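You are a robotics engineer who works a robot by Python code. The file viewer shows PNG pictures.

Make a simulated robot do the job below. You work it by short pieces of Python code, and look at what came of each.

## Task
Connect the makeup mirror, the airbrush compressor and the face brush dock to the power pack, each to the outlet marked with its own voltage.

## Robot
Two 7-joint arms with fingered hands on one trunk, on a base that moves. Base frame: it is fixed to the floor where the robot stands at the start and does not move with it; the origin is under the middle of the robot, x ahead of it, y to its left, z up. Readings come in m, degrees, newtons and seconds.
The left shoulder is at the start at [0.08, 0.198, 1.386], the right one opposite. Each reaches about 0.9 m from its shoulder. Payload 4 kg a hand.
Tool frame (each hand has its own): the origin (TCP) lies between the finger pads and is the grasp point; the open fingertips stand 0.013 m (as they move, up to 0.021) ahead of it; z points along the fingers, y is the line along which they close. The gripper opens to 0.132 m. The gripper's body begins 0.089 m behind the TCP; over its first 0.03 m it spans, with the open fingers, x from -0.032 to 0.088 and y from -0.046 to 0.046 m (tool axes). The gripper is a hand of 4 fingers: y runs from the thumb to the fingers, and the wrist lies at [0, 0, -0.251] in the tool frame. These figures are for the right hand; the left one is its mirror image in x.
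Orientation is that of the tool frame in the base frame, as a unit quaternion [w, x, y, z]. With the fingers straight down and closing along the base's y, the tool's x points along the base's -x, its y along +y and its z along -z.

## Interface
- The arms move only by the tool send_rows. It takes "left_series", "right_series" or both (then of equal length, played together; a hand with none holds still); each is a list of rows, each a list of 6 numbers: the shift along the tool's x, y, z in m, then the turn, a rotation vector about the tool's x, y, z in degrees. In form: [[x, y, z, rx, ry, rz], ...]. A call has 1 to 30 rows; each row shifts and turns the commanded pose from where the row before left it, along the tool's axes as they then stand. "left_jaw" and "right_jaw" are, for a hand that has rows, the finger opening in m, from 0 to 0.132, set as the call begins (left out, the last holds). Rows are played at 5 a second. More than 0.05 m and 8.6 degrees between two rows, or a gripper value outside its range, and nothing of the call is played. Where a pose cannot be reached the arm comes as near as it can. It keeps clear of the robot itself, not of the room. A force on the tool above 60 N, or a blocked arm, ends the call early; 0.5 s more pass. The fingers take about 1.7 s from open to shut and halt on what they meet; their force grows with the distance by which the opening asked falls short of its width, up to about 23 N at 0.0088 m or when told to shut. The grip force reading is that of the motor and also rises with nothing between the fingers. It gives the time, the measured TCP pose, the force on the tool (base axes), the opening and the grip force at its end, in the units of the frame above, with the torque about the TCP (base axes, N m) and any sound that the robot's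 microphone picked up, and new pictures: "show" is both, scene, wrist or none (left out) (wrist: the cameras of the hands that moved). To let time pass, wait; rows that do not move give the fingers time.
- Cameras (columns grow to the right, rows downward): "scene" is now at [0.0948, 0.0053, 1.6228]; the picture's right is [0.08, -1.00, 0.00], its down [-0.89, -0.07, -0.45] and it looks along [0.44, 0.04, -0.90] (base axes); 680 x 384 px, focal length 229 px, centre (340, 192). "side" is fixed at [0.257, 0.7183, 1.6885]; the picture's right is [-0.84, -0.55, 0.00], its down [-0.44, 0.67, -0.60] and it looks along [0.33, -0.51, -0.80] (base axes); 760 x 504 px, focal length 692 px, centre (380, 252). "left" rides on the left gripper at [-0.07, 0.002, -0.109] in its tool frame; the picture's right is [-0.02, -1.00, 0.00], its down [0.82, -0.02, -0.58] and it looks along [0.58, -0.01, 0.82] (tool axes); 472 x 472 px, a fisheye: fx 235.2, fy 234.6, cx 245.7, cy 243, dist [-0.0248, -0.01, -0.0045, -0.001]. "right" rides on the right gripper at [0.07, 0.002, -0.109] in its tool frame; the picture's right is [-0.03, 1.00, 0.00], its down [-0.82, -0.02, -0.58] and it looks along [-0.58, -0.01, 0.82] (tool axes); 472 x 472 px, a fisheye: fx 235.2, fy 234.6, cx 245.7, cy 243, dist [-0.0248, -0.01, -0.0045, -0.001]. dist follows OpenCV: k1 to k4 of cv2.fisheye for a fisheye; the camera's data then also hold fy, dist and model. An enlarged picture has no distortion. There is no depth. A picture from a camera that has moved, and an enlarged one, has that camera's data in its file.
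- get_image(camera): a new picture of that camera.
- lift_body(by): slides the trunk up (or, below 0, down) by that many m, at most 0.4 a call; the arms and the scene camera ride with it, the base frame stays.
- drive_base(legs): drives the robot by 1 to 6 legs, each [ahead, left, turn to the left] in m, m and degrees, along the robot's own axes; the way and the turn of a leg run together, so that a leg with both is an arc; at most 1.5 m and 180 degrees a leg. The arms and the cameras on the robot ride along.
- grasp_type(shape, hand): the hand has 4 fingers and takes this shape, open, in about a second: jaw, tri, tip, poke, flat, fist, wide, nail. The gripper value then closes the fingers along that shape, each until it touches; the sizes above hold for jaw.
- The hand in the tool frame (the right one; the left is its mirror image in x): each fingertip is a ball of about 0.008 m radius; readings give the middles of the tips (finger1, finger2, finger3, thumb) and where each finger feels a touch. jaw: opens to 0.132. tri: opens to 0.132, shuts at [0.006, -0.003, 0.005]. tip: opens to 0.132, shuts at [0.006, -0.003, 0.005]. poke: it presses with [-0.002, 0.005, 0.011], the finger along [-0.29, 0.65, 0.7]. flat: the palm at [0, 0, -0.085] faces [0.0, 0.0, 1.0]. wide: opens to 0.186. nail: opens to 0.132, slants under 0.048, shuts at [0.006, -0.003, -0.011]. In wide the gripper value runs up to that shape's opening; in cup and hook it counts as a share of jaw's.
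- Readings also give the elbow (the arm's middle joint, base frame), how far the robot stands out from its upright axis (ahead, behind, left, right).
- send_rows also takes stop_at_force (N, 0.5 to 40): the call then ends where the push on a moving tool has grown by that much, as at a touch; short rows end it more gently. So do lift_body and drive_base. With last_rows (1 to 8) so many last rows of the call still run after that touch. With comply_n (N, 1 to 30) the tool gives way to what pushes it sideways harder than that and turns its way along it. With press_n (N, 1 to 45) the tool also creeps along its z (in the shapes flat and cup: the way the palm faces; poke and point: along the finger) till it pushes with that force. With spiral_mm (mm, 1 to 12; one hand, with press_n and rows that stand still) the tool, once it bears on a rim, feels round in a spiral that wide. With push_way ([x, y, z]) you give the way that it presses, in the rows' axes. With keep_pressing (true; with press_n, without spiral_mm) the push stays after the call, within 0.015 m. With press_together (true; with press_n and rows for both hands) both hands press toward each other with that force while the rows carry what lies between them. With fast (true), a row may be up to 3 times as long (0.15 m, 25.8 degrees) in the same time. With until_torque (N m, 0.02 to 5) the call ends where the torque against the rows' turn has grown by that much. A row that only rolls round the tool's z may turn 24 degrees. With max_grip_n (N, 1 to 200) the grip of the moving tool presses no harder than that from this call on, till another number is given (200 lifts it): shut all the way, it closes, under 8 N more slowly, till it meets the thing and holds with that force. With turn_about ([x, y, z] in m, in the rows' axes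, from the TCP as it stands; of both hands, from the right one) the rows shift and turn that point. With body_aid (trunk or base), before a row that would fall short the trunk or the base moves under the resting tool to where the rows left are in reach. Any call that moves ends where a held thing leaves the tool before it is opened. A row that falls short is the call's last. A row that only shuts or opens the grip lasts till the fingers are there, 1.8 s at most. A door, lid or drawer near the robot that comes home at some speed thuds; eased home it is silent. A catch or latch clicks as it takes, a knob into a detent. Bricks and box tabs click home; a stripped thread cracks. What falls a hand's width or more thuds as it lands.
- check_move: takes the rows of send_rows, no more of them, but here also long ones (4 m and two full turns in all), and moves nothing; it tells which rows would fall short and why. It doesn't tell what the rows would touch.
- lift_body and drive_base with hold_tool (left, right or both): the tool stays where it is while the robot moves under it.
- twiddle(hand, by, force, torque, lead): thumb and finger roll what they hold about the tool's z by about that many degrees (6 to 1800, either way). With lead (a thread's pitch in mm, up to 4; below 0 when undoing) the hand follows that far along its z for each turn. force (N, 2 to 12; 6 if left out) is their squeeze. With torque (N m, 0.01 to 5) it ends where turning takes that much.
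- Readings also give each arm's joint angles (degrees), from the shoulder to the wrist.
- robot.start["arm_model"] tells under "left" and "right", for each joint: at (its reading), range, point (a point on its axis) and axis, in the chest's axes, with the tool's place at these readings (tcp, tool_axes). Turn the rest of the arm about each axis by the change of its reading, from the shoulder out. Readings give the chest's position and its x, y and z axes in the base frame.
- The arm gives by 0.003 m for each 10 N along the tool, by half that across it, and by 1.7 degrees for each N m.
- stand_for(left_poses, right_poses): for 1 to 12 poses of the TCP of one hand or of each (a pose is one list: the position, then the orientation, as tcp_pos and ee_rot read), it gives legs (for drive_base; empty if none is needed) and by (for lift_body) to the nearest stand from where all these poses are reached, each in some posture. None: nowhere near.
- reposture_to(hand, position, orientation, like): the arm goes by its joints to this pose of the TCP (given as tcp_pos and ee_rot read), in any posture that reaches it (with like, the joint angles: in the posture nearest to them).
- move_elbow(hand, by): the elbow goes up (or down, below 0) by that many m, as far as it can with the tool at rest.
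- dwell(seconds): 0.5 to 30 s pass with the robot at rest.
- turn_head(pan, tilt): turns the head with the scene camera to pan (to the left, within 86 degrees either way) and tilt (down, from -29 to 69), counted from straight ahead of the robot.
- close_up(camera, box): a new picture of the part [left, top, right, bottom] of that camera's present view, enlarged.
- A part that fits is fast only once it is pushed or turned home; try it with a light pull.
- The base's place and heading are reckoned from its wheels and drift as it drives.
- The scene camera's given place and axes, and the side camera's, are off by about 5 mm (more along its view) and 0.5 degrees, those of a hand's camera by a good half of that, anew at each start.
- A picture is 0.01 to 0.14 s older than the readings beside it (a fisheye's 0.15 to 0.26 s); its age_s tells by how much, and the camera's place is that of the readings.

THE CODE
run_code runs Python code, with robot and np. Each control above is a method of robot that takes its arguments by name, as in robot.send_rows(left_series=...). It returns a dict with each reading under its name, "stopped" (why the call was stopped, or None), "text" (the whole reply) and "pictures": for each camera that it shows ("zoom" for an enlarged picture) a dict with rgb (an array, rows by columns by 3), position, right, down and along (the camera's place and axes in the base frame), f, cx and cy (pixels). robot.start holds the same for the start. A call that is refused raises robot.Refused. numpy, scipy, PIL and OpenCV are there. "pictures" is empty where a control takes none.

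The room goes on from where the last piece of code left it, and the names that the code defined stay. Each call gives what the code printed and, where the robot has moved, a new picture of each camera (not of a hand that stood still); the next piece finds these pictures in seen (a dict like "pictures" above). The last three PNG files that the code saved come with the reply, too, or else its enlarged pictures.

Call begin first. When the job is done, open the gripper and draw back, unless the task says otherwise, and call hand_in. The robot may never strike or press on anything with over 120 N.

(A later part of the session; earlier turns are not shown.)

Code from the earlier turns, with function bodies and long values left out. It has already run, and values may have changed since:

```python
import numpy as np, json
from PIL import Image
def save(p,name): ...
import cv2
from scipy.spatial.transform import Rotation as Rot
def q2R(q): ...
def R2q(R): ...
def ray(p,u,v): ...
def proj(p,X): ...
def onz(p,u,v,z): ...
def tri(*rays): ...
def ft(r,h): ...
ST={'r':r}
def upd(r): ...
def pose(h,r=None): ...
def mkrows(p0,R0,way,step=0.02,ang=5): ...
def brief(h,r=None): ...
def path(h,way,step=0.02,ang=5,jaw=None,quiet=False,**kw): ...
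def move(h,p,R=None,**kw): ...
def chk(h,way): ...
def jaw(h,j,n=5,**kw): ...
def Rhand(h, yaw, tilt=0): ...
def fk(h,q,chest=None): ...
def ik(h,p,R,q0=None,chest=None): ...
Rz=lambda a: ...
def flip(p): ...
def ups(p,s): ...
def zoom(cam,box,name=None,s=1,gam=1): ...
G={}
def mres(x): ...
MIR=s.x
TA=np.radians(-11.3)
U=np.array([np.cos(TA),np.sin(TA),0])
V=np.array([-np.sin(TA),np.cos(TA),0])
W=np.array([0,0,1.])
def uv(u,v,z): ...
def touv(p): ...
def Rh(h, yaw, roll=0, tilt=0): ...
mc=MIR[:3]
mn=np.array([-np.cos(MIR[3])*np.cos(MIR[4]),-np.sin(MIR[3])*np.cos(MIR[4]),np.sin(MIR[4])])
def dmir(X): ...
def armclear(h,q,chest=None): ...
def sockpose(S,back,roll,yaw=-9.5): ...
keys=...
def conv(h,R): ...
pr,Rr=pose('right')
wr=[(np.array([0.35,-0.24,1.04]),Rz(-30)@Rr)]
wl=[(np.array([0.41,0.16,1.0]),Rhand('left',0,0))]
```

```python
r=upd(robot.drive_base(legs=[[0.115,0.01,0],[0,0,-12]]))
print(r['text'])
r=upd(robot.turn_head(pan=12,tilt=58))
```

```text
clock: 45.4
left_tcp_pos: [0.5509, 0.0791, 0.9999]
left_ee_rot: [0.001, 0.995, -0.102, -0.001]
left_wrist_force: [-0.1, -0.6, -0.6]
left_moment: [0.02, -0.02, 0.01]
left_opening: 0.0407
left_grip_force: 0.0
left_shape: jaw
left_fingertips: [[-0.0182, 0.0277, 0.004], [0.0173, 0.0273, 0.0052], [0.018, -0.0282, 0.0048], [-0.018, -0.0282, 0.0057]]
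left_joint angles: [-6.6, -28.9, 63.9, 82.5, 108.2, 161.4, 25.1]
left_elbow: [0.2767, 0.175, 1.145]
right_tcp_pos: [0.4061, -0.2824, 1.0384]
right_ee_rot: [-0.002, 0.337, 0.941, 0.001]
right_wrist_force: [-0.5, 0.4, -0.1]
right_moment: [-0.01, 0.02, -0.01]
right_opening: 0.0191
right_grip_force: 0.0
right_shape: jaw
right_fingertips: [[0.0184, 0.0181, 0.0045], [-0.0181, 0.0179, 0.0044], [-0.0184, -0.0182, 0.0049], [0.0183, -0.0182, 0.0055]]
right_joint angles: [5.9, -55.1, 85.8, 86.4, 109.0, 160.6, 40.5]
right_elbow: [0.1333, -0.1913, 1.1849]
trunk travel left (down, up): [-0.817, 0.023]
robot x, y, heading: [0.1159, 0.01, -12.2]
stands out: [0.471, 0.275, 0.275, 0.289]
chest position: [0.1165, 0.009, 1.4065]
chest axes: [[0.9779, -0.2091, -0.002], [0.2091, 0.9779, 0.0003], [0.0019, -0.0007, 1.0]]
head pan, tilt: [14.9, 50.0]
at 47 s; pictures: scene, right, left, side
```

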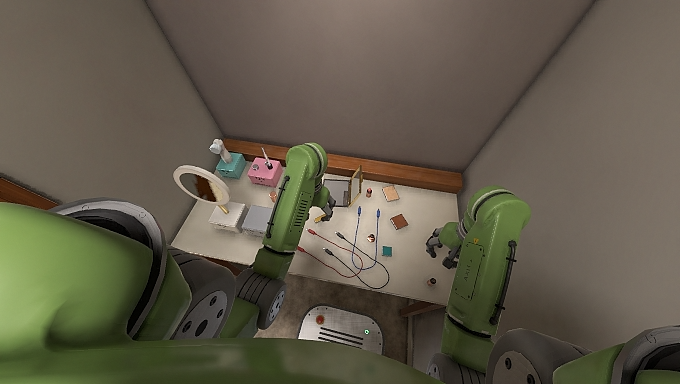

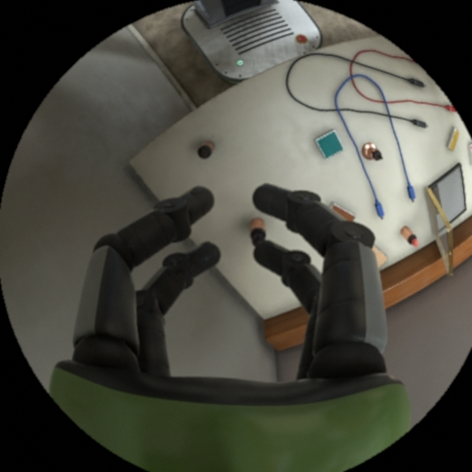

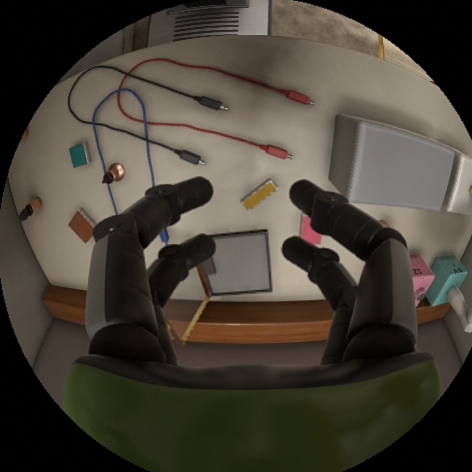

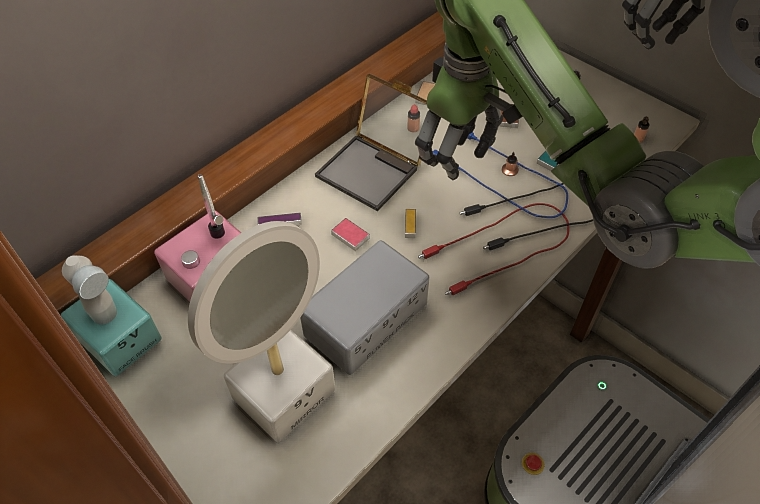

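```python
r=upd(robot.lift_body(by=-0.06))
brief('left');brief('right')
way=[(np.array([0.52,0.03,0.97]),Rh('left',-8)),(np.array([0.56,-0.14,0.96]),Rh('left',-8)),(np.array([0.61,-0.16,0.89]),Rh('left',-8))]
chk('left',way)
path('left',way,jaw=0.05)
def zoomat(cam,X,half,name=None,s=1,gam=1,pic=None):
    p=pic or robot.get_image(camera=cam)['pictures'][cam]
    u,v=proj(p,X); H,Wd=p['rgb'].shape[:2]; hw=half*Wd/H
    u=np.clip(u,hw,Wd-hw); v=np.clip(v,half,H-half)
    return zoom(cam,[u-hw,v-half,u+hw,v+half],name,s,gam)
za=zoomat('left',[0.64,-0.162,0.803],70,'a.png',s=2,gam=0.7)
```

```text
left p [0.5498 0.0803 0.9404] x [ 0.979 -0.203 -0.002] z [-0.002  0.    -1.   ] F [0.0, 0.4, 0.4] op 0.0407 gf 0.0 stop None
   j [-6.6, -28.2, 62.3, 83.5, 107.9, 161.7, 24.9] elb [0.2745, 0.1722, 1.0834] chest [0.116, 0.0101, 1.35]
right p [ 0.4056 -0.2812  0.9805] x [-0.77   0.638  0.004] z [-0.004  0.001 -1.   ] F [-0.5, 0.0, 1.0] op 0.0191 gf 0.0 stop None
   j [5.9, -54.0, 84.1, 87.1, 108.4, 161.2, 40.0] elb [0.1318, -0.1955, 1.1249] chest [0.116, 0.0101, 1.35]
every row is in reach
left fingertips at the last pose, as now bent (base frame): [[0.589, -0.185, 0.886], [0.624, -0.19, 0.886], [0.632, -0.135, 0.886], [0.596, -0.13, 0.886]]
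left p [ 0.6101 -0.1608  0.8897] x [ 0.99  -0.14   0.002] z [ 0.002 -0.004 -1.   ] F [-0.3, -0.6, 0.1] op 0.0502 gf 0.0 stop None
   j [-30.6, 21.6, 22.1, 58.4, 134.9, 127.2, 79.4] elb [0.3848, 0.0466, 1.1174] chest [0.116, 0.0092, 1.367]
at 52 s; pictures: scene, right, left, side, a.png
```

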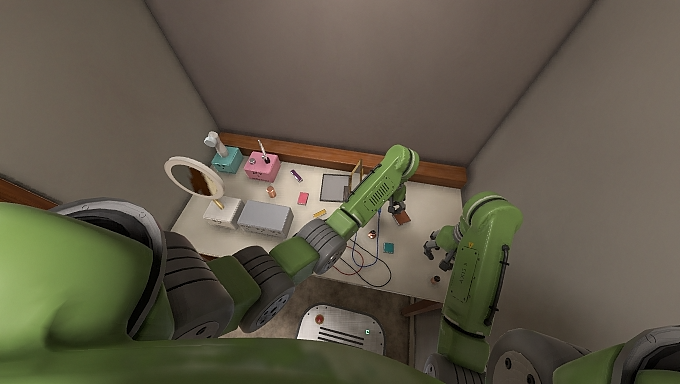

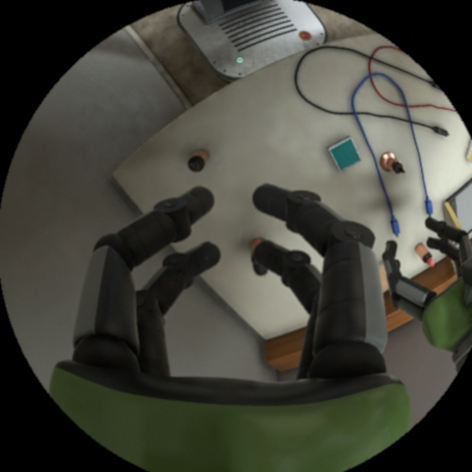

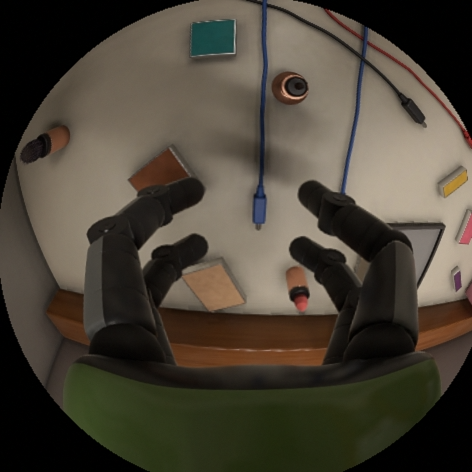

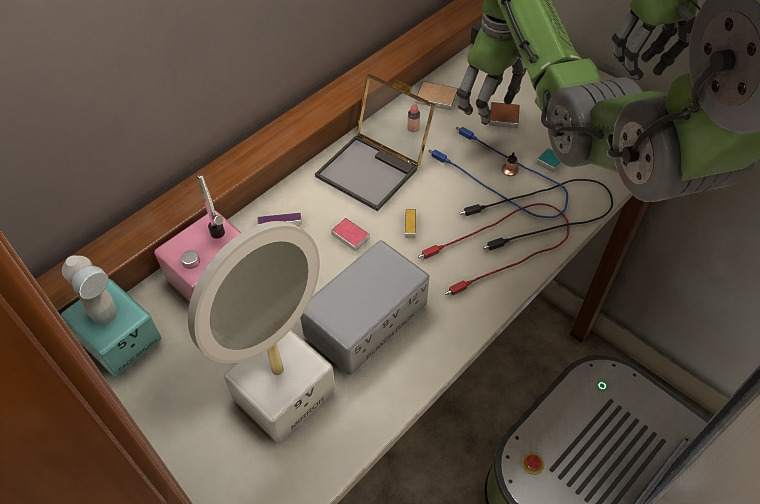

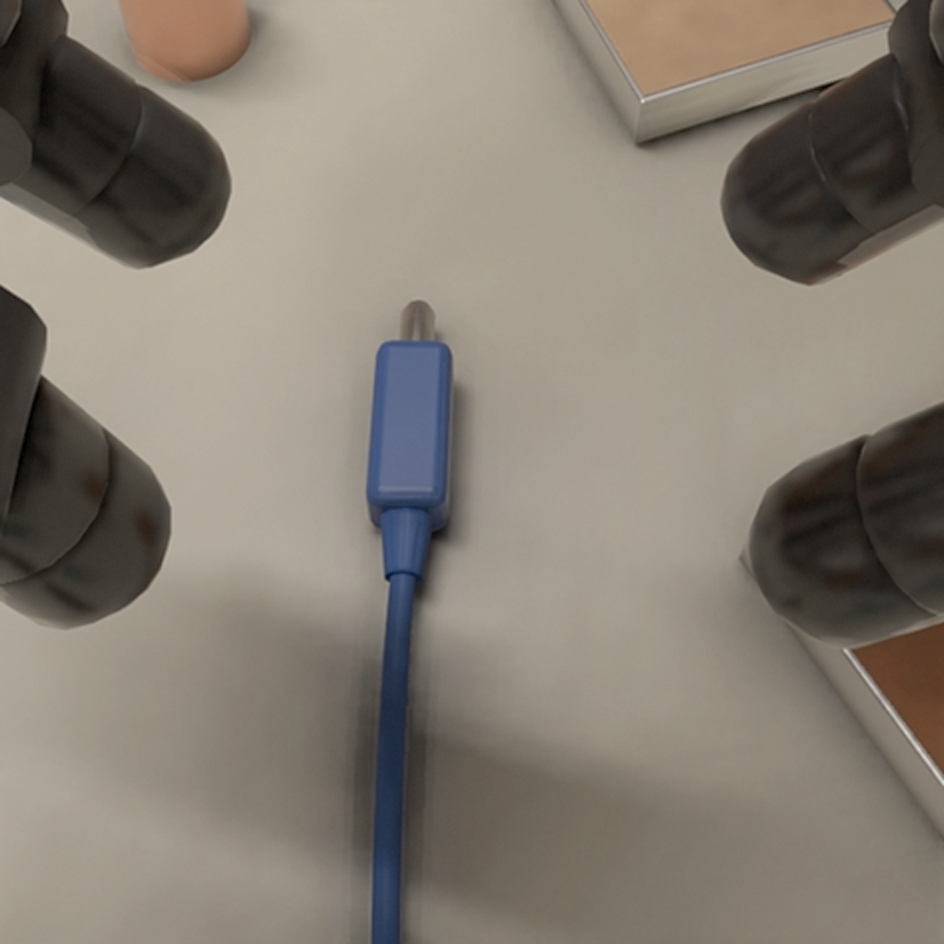

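```python
def draw(p,pts,name,rad=None):
    im=np.ascontiguousarray(np.asarray(p['rgb']).astype('uint8')).copy()
    for i,X in enumerate(pts):
        u,v=proj(p,X); c=(int(round(u)),int(round(v)))
        cv2.drawMarker(im,c,(0,255,0),cv2.MARKER_CROSS,12,1)
        if rad: cv2.circle(im,c,int(round(rad*p['f']/((np.array(X)-p['position'])@p['along']))),(255,255,0),1)
    Image.fromarray(im).save(name)
pl,Rl=pose('left')
tips=[pl+Rl@t for t in np.array([[-0.018,0.033,0.005],[0.018,0.033,0.005],[0.018,-0.033,0.005],[-0.018,-0.033,0.005]])]
print(ft(ST['r'],'left'))
draw(za,tips,'a.png',0.008)
for zt in (0.805,0.81,0.815):
    a,b=onz(za,414,343,zt),onz(za,406,497,zt); print(zt,a,b,np.linalg.norm(a-b),np.degrees(np.arctan2(*(a-b)[[1,0]])), np.linalg.norm(onz(za,372,420,zt)-onz(za,450,424,zt)))
ZA1=za
path('left',[(np.array([0.66,-0.165,0.89]),Rh('left',-8))]); ZA2=zoomat('left',[0.64,-0.162,0.803],70,'b.png',s=2,gam=0.7)
path('left',[(np.array([0.60,-0.16,0.85]),Rh('left',-8))]); ZA3=zoomat('left',[0.64,-0.162,0.803],70,'c.png',s=2,gam=0.7)
```

```text
[[-0.018   0.0333  0.0047]
 [ 0.0178  0.0331  0.0048]
 [ 0.0183 -0.0321  0.0049]
 [-0.0172 -0.0331  0.0055]]
0.805 [ 0.6565 -0.1544  0.805 ] [ 0.6305 -0.151   0.805 ] 0.02616380761891974 -7.28343166228225 0.011874742709862395
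0.81 [ 0.6535 -0.1543  0.81  ] [ 0.6282 -0.1511  0.81  ] 0.025484581045219862 -7.2834316622822595 0.01156646797699992
0.815 [ 0.6505 -0.1543  0.815 ] [ 0.6259 -0.1512  0.815 ] 0.024805354471519873 -7.2834316622823 0.011258193244137446
left p [ 0.66   -0.164   0.8914] x [ 0.99 -0.14  0.  ] z [-0.    -0.002 -1.   ] F [-0.9, 0.4, -0.3] op 0.0502 gf 0.0 stop None
   j [-27.3, 33.6, 14.8, 49.7, 138.5, 121.3, 79.7] elb [0.4209, 0.0346, 1.1363] chest [0.1174, 0.0088, 1.3616]
left p [ 0.6021 -0.1599  0.8504] x [ 0.99  -0.138  0.001] z [ 0.003  0.008 -1.   ] F [-0.1, 0.6, 0.3] op 0.0502 gf 0.1 stop None
   j [-31.5, 22.4, 16.1, 60.3, 137.2, 122.6, 83.0] elb [0.3723, 0.0538, 1.0894] chest [0.1157, 0.0094, 1.3559]
at 55 s; pictures: scene, left, side, a.png, b.png, c.png
```

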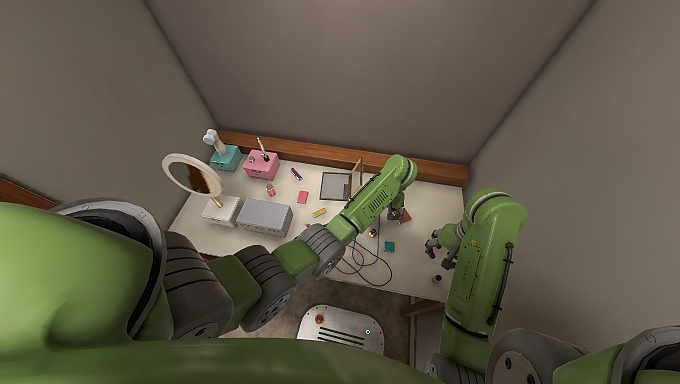

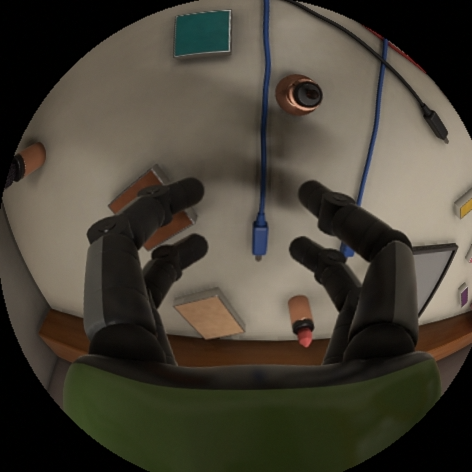

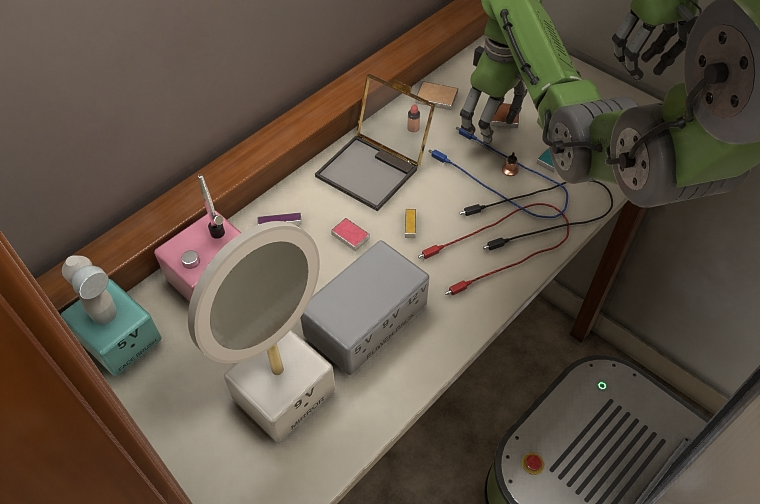

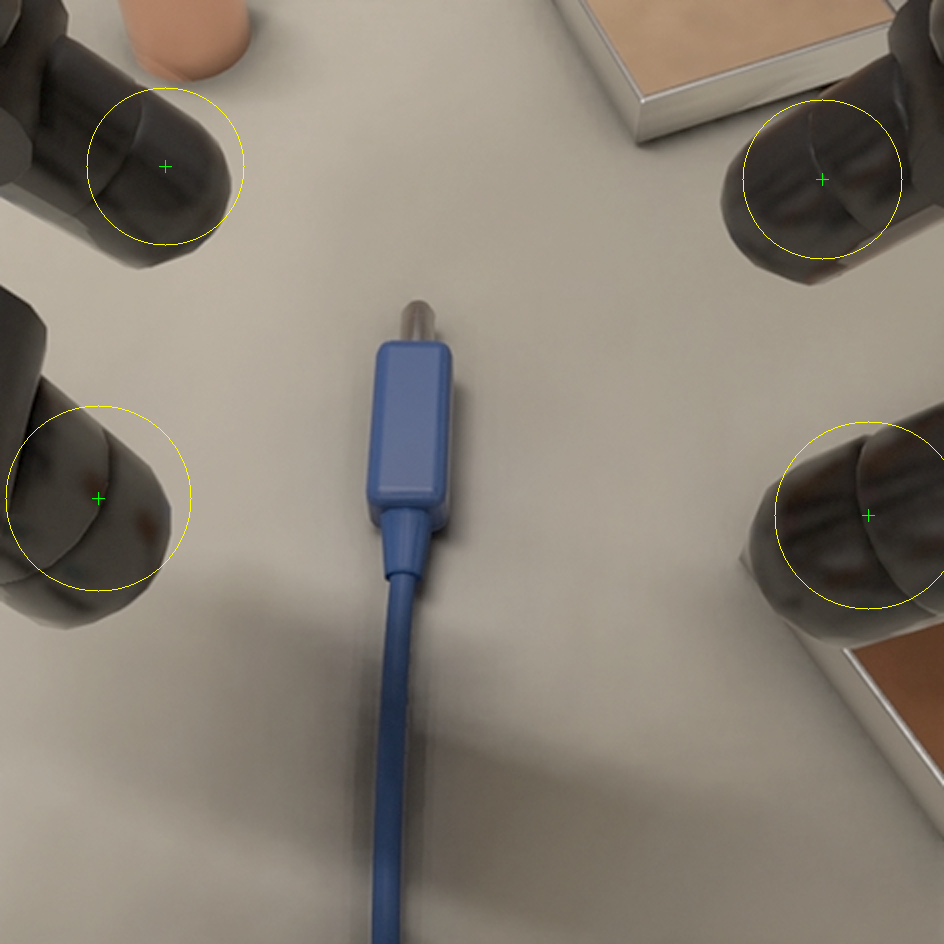

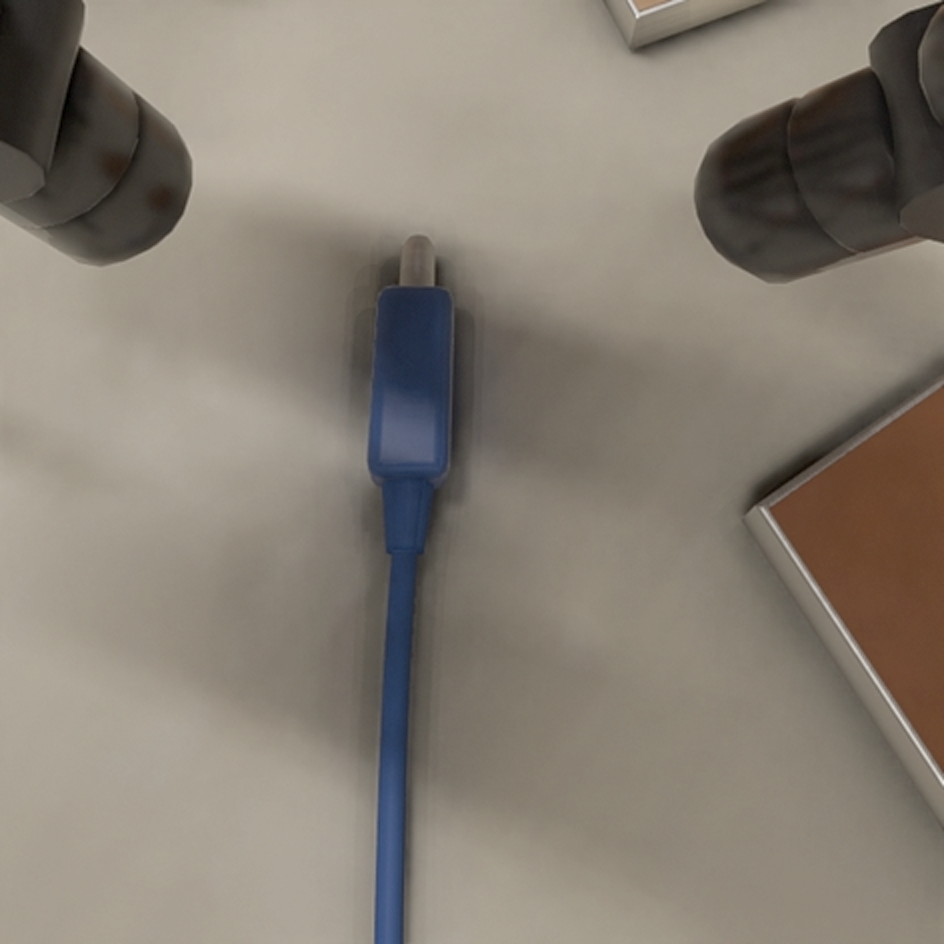

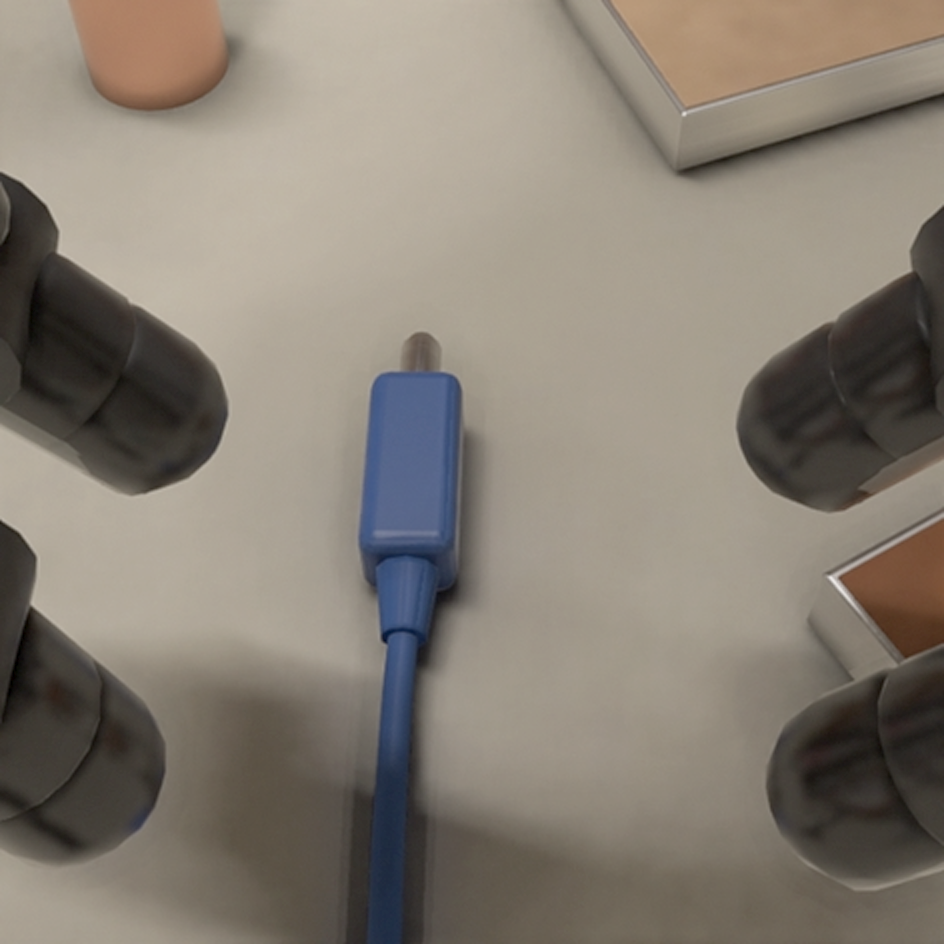

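```python
def corr(p):
    q=dict(p); q['position']=np.array(p['position'])+0.0019*np.array(p['right'])-0.0022*np.array(p['down']); return q
_zoom0=zoom
def zoom(cam,box,name=None,s=1,gam=1):
    p=_zoom0(cam,box,name,s,gam)
    return corr(p) if cam=='left' else p
A1,A2,A3=corr(ZA1),corr(ZA2),corr(ZA3)
fr=tri(ray(A1,414,343),ray(A2,415,289),ray(A3,416,375)); bk=tri(ray(A1,406,492),ray(A2,408,467),ray(A3,409,538))
print(fr,bk)
print(tri(ray(A1,418,312),ray(A2,417,249),ray(A3,421,346)))
print(tri(ray(A1,403,575),ray(A2,405,552),ray(A3,403,636)))
print(tri(ray(A1,639,142),ray(A2,633,50),ray(A3,679,170)))
```

```text
(array([ 0.6588, -0.1572,  0.8035]), [0.0010639923320082034, 0.00036427291015996406, 0.0010733925486817065]) (array([ 0.6317, -0.154 ,  0.806 ]), [0.0014164129521846481, 0.0005447345928633967, 0.0014180915419929171])
(array([ 0.6667, -0.1583,  0.8   ]), [0.0010089707759526822, 0.00048211273660166365, 0.0011483809681220492])
(array([ 0.6214, -0.1523,  0.8002]), [0.0013610879179506501, 0.00047792319039995703, 0.0012415425715173217])
(array([ 0.7037, -0.2027,  0.793 ]), [0.0012065190843957025, 0.00017729364496881048, 0.0010698605269643903])
at 55 s; pictures: none, as the robot has not moved
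```

```python
def goto(h,p,R,tol=0.0006,n=2,**kw):
    r=move(h,p,R,quiet=True,**kw)
    for i in range(n):
        if r['stopped']: break
        pc,Rc=pose(h)
        if np.linalg.norm(pc-p)<tol and np.degrees(Rot.from_matrix(Rc.T@R).magnitude())<0.4: break
        r=move(h,p,R,quiet=True)
    brief(h); return r
def rel(h,d,step=0.01,**kw):
    p,R=pose(h); return move(h,p+np.array(d),R,step=step,**kw)
Rg=Rh('left',-7); c=np.array([0.645,-0.1555,0]); d=Rz(-7)@[1,0,0]
tp=c-0.0185*d
goto('left',np.array([tp[0],tp[1],0.822]),Rg,jaw=0.032,step=0.01)
r=rel('left',[0,0,-0.02],step=0.002,stop_at_force=2.5)
print(r['text'][:900])
za=zoom('left',[180,170,320,310],'a.png',s=2,gam=0.7)
zb=zoom('side',[430,90,520,160],'b.png',gam=0.8)
```

```text
left p [ 0.6257 -0.1545  0.8227] x [ 0.992 -0.124  0.004] z [ 0.004  0.002 -1.   ] F [0.3, 0.7, 0.2] op 0.0321 gf 0.0 stop None
   j [-29.0, 28.0, 10.1, 55.8, 141.7, 114.7, 86.0] elb [0.3946, 0.0516, 1.0891] chest [0.116, 0.009, 1.3476]
left p [ 0.6268 -0.1534  0.8143] x [ 0.993 -0.122  0.004] z [ 0.004  0.002 -1.   ] F [0.3, -0.9, 0.4] op 0.0327 gf 0.0 stop stopped in row 6 (left hand): the force on the tool changed by as much as was asked; the commanded pose now lies on the row's line, as far along as the tool got
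   j [-29.0, 28.4, 9.2, 55.1, 142.6, 113.0, 86.9] elb [0.3939, 0.0504, 1.0893] chest [0.1161, 0.009, 1.3476]
clock: 58.9
left_tcp_pos: [0.6268, -0.1534, 0.8143]
left_ee_rot: [-0.001, 0.998, -0.061, 0.002]
left_wrist_force: [0.3, -0.9, 0.4]
left_moment: [-0.01, 0.03, 0.0]
left_opening: 0.0327
left_grip_force: 0.0
left_shape: jaw
left_fingertips: [[-0.0186, 0.0243, 0.0056], [0.0183, 0.0234, 0.0047], [0.0187, -0.0244, 0.0061], [-0.0178, -0.0237, 0.0046]]
left_joint angles: [-29.0, 28.4, 9.2, 55.1, 142.6, 113.0, 86.9]
left_elbow: [0.3939, 0.0504, 1.0893]
right_tcp_pos: [0.4058, -0.2817, 0.9803]
right_ee_rot: [-0.001, 0.337, 0.941, 0.0]
right_wrist_force: [0.4, -0.7, -0.2]
right_moment: [0.01, -0.02, -0.02]
right_opening: 0.0191
right_grip_force: 0.2
right_shape: jaw
right_fingertips: [[0.0184, 0.0181, 0.0045], [-0.0181, 0.0179, 0.0044], [-0.0184, -0.0182, 0.0049], [0.0183, -0.0182, 0.0055]]
right_joint angles: [5.8, -54.7, 84.9, 87.1, 108.0, 161.6, 39.6]
right_elbow: [0.1348, -0.1928, 1.1239]
left
at 59 s; pictures: scene, left, side, a.png, b.png
```

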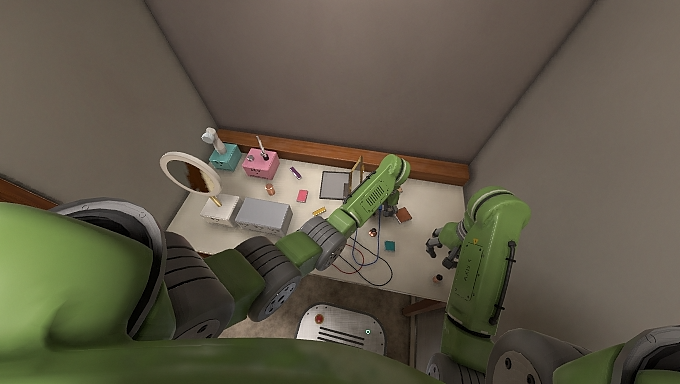

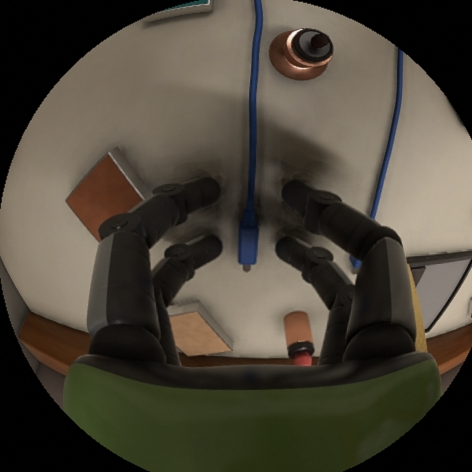

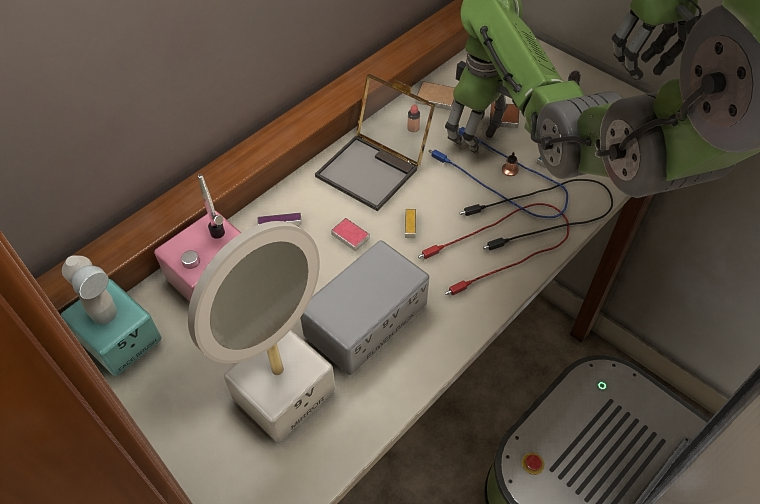

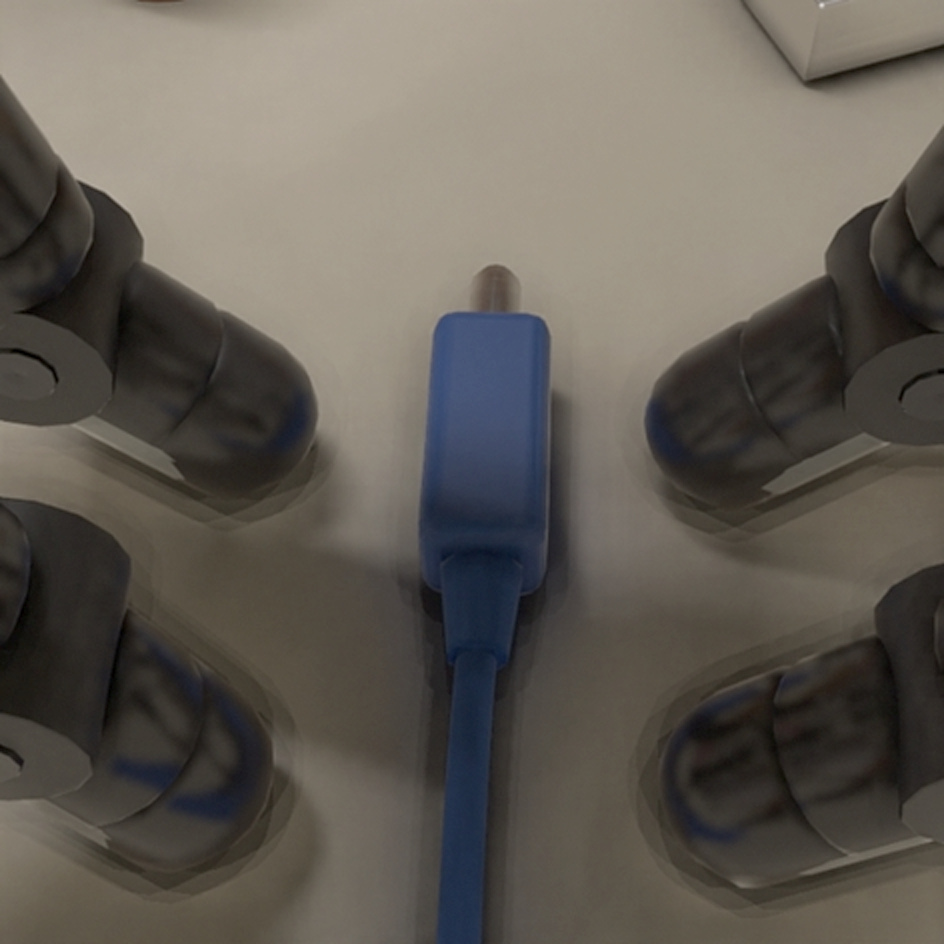

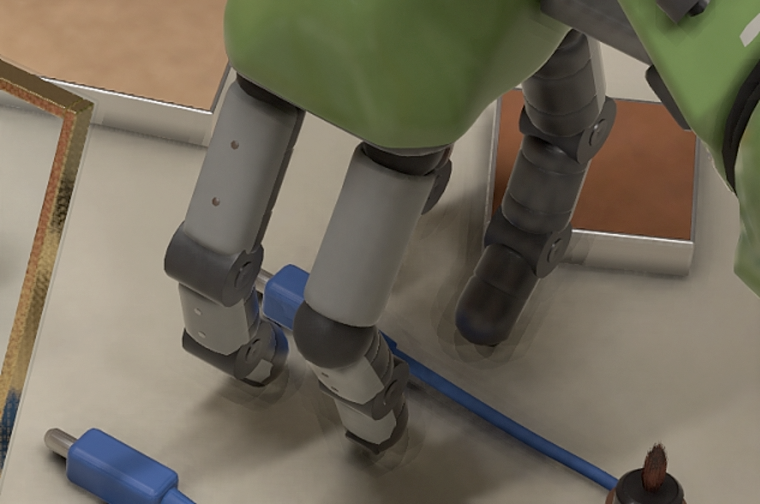

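```python
p,R=pose('left')
move('left',p-0.0045*d+[0,0,-0.0004],Rg)
r=jaw('left',0.0,n=8); brief('left'); print(ft(r,'left'))
print([l for l in r['text'].split('\n') if 'left' in l])
za=zoom('left',[180,170,320,310],'a.png',s=2,gam=0.7)
rel('left',[0,0,0.025],step=0.006)
print(ft(ST['r'],'left'))
zb=zoom('left',[180,170,320,310],'b.png',s=2,gam=0.7)
zc=zoom('side',[430,80,520,150],'c.png',gam=0.8)
```

```text
left p [ 0.622  -0.1542  0.8141] x [ 0.993 -0.122 -0.006] z [-0.006  0.004 -1.   ] F [0.6, 1.0, 0.9] op 0.0327 gf 0.1 stop None
   j [-29.2, 27.9, 9.5, 55.5, 142.5, 113.8, 86.6] elb [0.391, 0.0483, 1.089] chest [0.1158, 0.0092, 1.3476]
   >> left_touch: [-, -, [0.0204, -0.0228, 0.0136], -]
left p [ 0.6218 -0.1546  0.8144] x [ 0.993 -0.12  -0.008] z [-0.008  0.004 -1.   ] F [0.0, -1.2, 1.9] op 0.0 gf 22.8 stop None
   j [-29.1, 28.0, 9.5, 55.3, 142.6, 113.9, 86.6] elb [0.391, 0.0483, 1.089] chest [0.1167, 0.0081, 1.3484]
   >> left_touch: [-, [0.0176, 0.0068, 0.004], [0.018, -0.0064, 0.004], -]
[[-0.0179  0.0041  0.0056]
 [ 0.0183  0.0113  0.0039]
 [ 0.0182 -0.011   0.0038]
 [-0.018  -0.003   0.0052]]
['left_tcp_pos: [0.6218, -0.1546, 0.8144]', 'left_ee_rot: [-0.002, 0.998, -0.06, -0.004]', 'left_wrist_force: [0.0, -1.2, 1.9]', 'left_mean force: [0.01, -0.22, 2.54]', 'left_moment: [0.0, 0.07, -0.01]', 'left_opening: 0.0', 'left_grip_force: 22.8', 'left_shape: jaw', 'left_fingertips: [[-0.0179, 0.0041, 0.0056], [0.0183, 0.0113, 0.0039], [0.0182, -0.011, 0.0038], [-0.018, -0.003, 0.0052]]', 'left_touch: [-, [0.0176, 0.0068, 0.004], [0.018, -0.0064, 0.004], -]', 'left_joint angles: [-29.1, 28.0, 9.5, 55.3, 142.6, 113.9, 86.6]', 'left_elbow: [0.391, 0.0483, 1.089]', "left joints allow a turn about the tool's z of: [260.0, -80.0]", 'trunk travel left (down, up): [-0.757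, 0.083]']
left p [ 0.6228 -0.153   0.8384] x [ 0.993 -0.122 -0.004] z [-0.004  0.004 -1.   ] F [-0.6, 0.0, 0.0] op 0.0 gf 23.1 stop None
   j [-29.1, 26.2, 12.9, 57.9, 139.0, 120.2, 83.1] elb [0.3898, 0.0501, 1.0886] chest [0.1169, 0.0082, 1.3484]
   >> left_touch: [-, [0.0186, 0.0059, 0.0043], [0.0178, -0.0063, 0.0048], -]
[[-0.0179  0.0041  0.0056]
 [ 0.0183  0.0113  0.0039]
 [ 0.0182 -0.011   0.0038]
 [-0.0181 -0.0029  0.0042]]
at 65 s; pictures: scene, left, side, a.png, b.png, c.png
```

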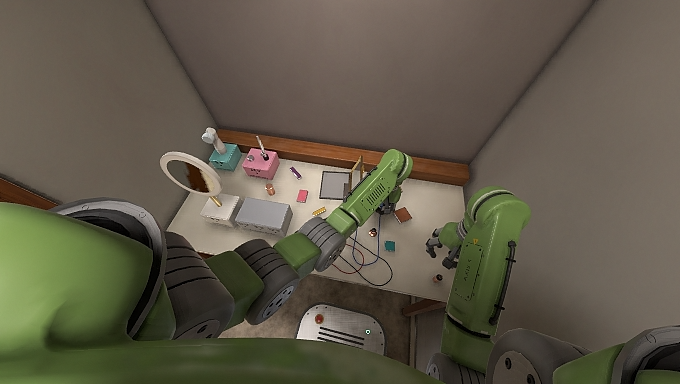

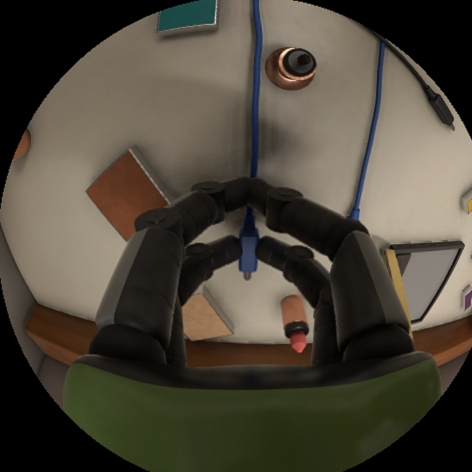

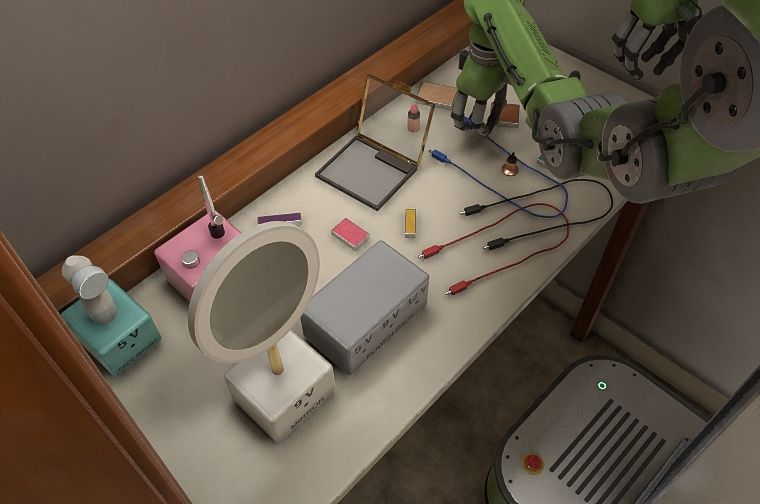

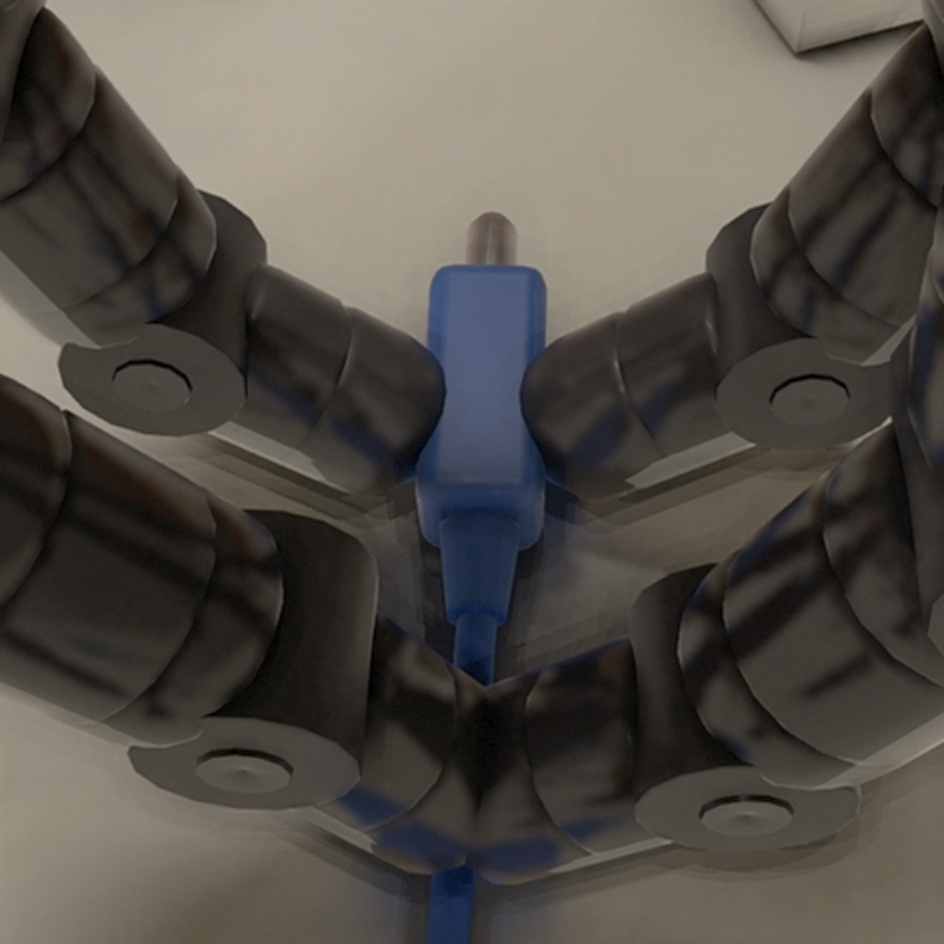

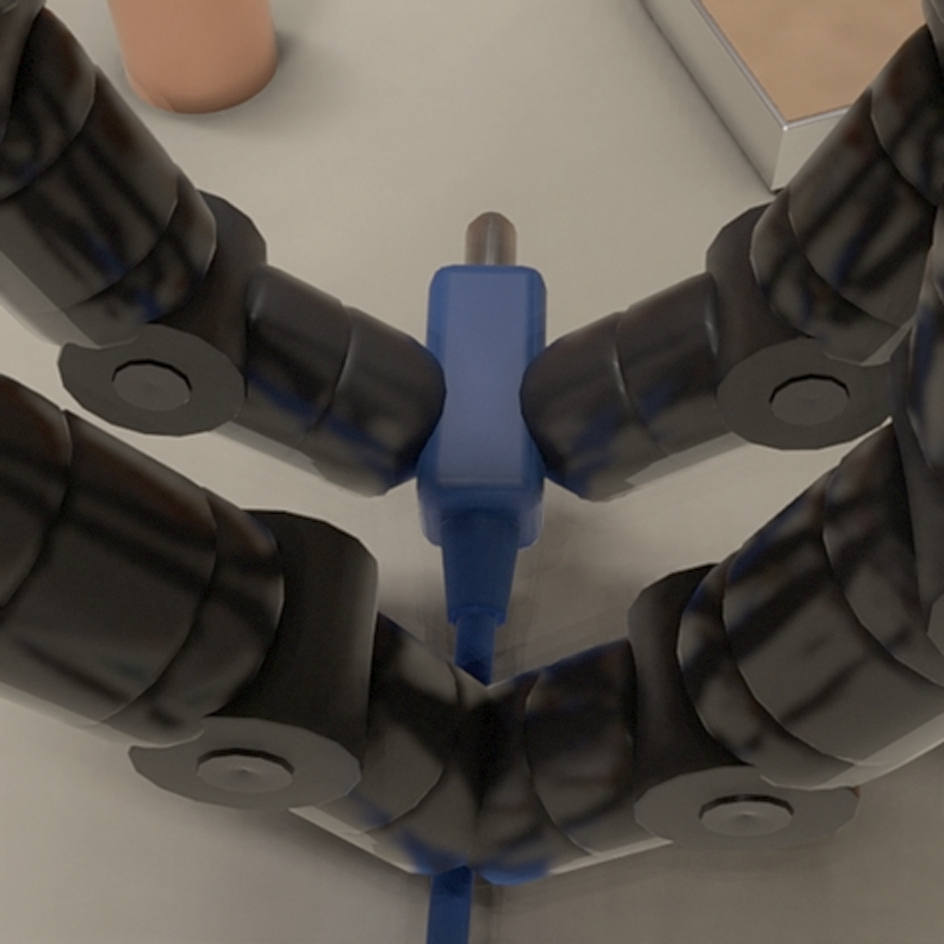

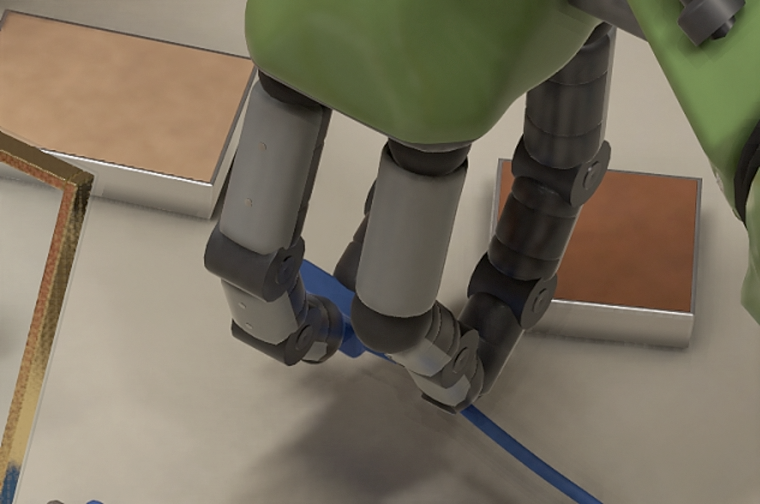

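```python
HOLD0=zb; HOLD0pose=pose('left')
def intool(p,u,v,zt,ps=None):
    P0,R0=ps or pose('left'); o,dd=ray(p,u,v); o=R0.T@(o-P0); dd=R0.T@dd; return o+dd*(zt-o[2])/dd[2]
print('tip',intool(zb,491,236,0.0084),'front top',intool(zb,488,268,0.0024),'rear top',intool(zb,481,485,0.0024),'tail',intool(zb,475,620,0.0084))
way=[(np.array([0.60,-0.16,0.90]),Rh('left',-7)),(np.array([0.55,-0.16,0.96]),Rh('left',-7)),(np.array([0.50,-0.14,0.99]),Rh('left',-7))]
chk('left',way)
path('left',way,step=0.012)
za=zoom('side',[400,90,640,290],'a.png',s=1.3)
zb=zoom('right',[270,20,470,220],'b.png',s=1.6)
```

```text
tip [0.0435 0.0002 0.0084] front top [0.0334 0.0002 0.0024] rear top [0.0066 0.0004 0.0024] tail [-0.0043  0.0001  0.0084]
every row is in reach
left fingertips at the last pose, as now bent (base frame): [[0.481, -0.142, 0.984], [0.516, -0.153, 0.986], [0.519, -0.131, 0.986], [0.482, -0.135, 0.986]]
left p [ 0.4985 -0.1394  0.9901] x [ 0.992 -0.124 -0.002] z [-0.002 -0.002 -1.   ] F [-0.1, 0.6, 0.5] op 0.0 gf 23.6 stop None
   j [-38.8, -9.4, 65.2, 61.4, 109.0, 160.6, 62.7] elb [0.3145, 0.0857, 1.1335] chest [0.1155, 0.0106, 1.3644]
   >> left_touch: [-, [0.0183, 0.0061, 0.0038], [0.0178, -0.0055, 0.0035], -]
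at 73 s; pictures: scene, left, side, a.png, b.png
```

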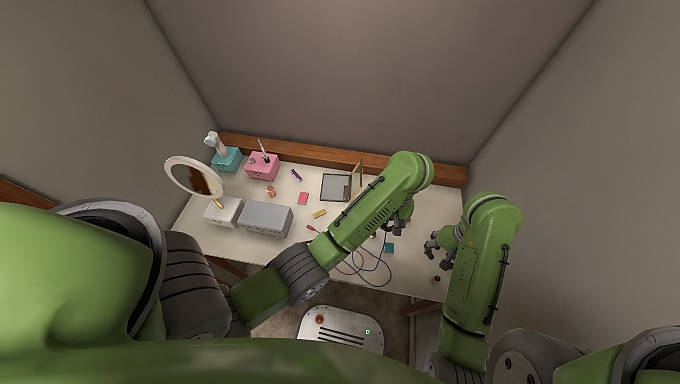

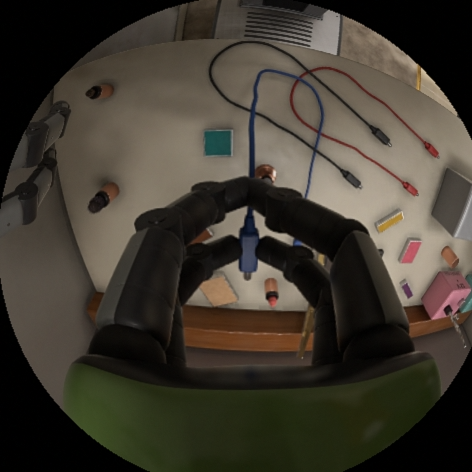

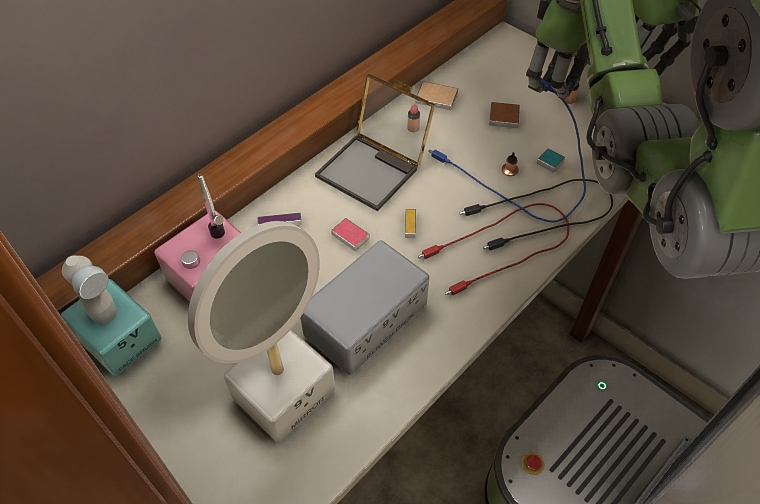

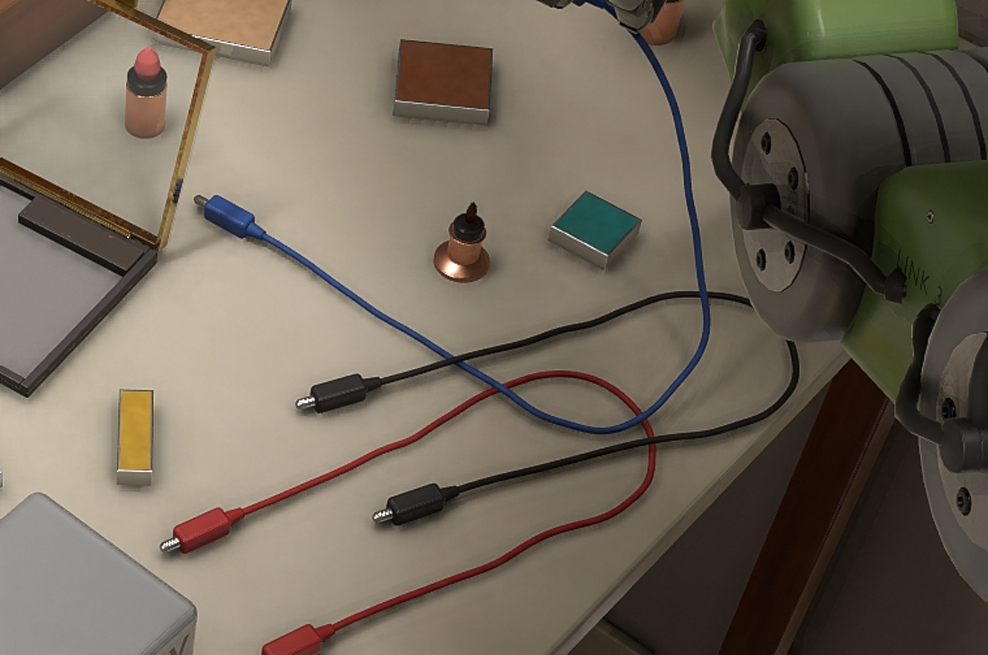

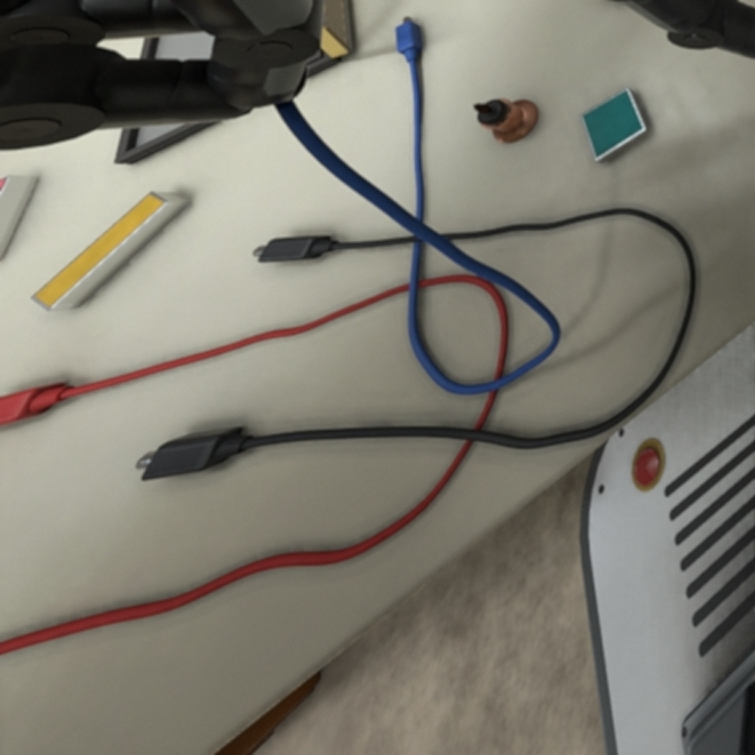

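```python
way=[(np.array([0.48,-0.02,1.0]),Rh('left',-9)),(np.array([0.47,0.12,0.95]),Rh('left',-9)),(np.array([0.455,0.25,0.89]),Rh('left',-9))]
chk('left',way)
path('left',way,step=0.012)
za=zoom('side',[380,110,640,330],'a.png',s=1.3)
```

```text
left hand would fall short: row 3 (row 3: the arm would meet the robot's body; short by 0.099 m and 0.0 degrees; another posture of the arm reaches the last pose; with body_aid the robot looks for a place from which the rows are in reach)
left fingertips at the last pose, as now bent (base frame): [[0.437, 0.248, 0.884], [0.471, 0.236, 0.886], [0.475, 0.258, 0.886], [0.438, 0.254, 0.886]]
left p [0.4648 0.1624 0.9303] x [ 0.987 -0.159 -0.002] z [-0.002  0.    -1.   ] F [0.1, 0.9, -0.4] op 0.0 gf 23.1 stop None
   j [6.0, -53.6, 65.4, 99.1, 122.9, 144.1, 29.9] elb [0.1673, 0.1972, 1.1076] chest [0.1148, 0.0108, 1.3646]
   >> left_touch: [-, [0.0182, 0.0059, 0.0037], [0.0178, -0.006, 0.0043], -]
   >> left hand out of reach, approached as far as the arm can: row 1 (row 1: the arm would meet the robot's body; short by 0.011 m and 0.0 degrees)
at 81 s; pictures: scene, left, side, a.png
```

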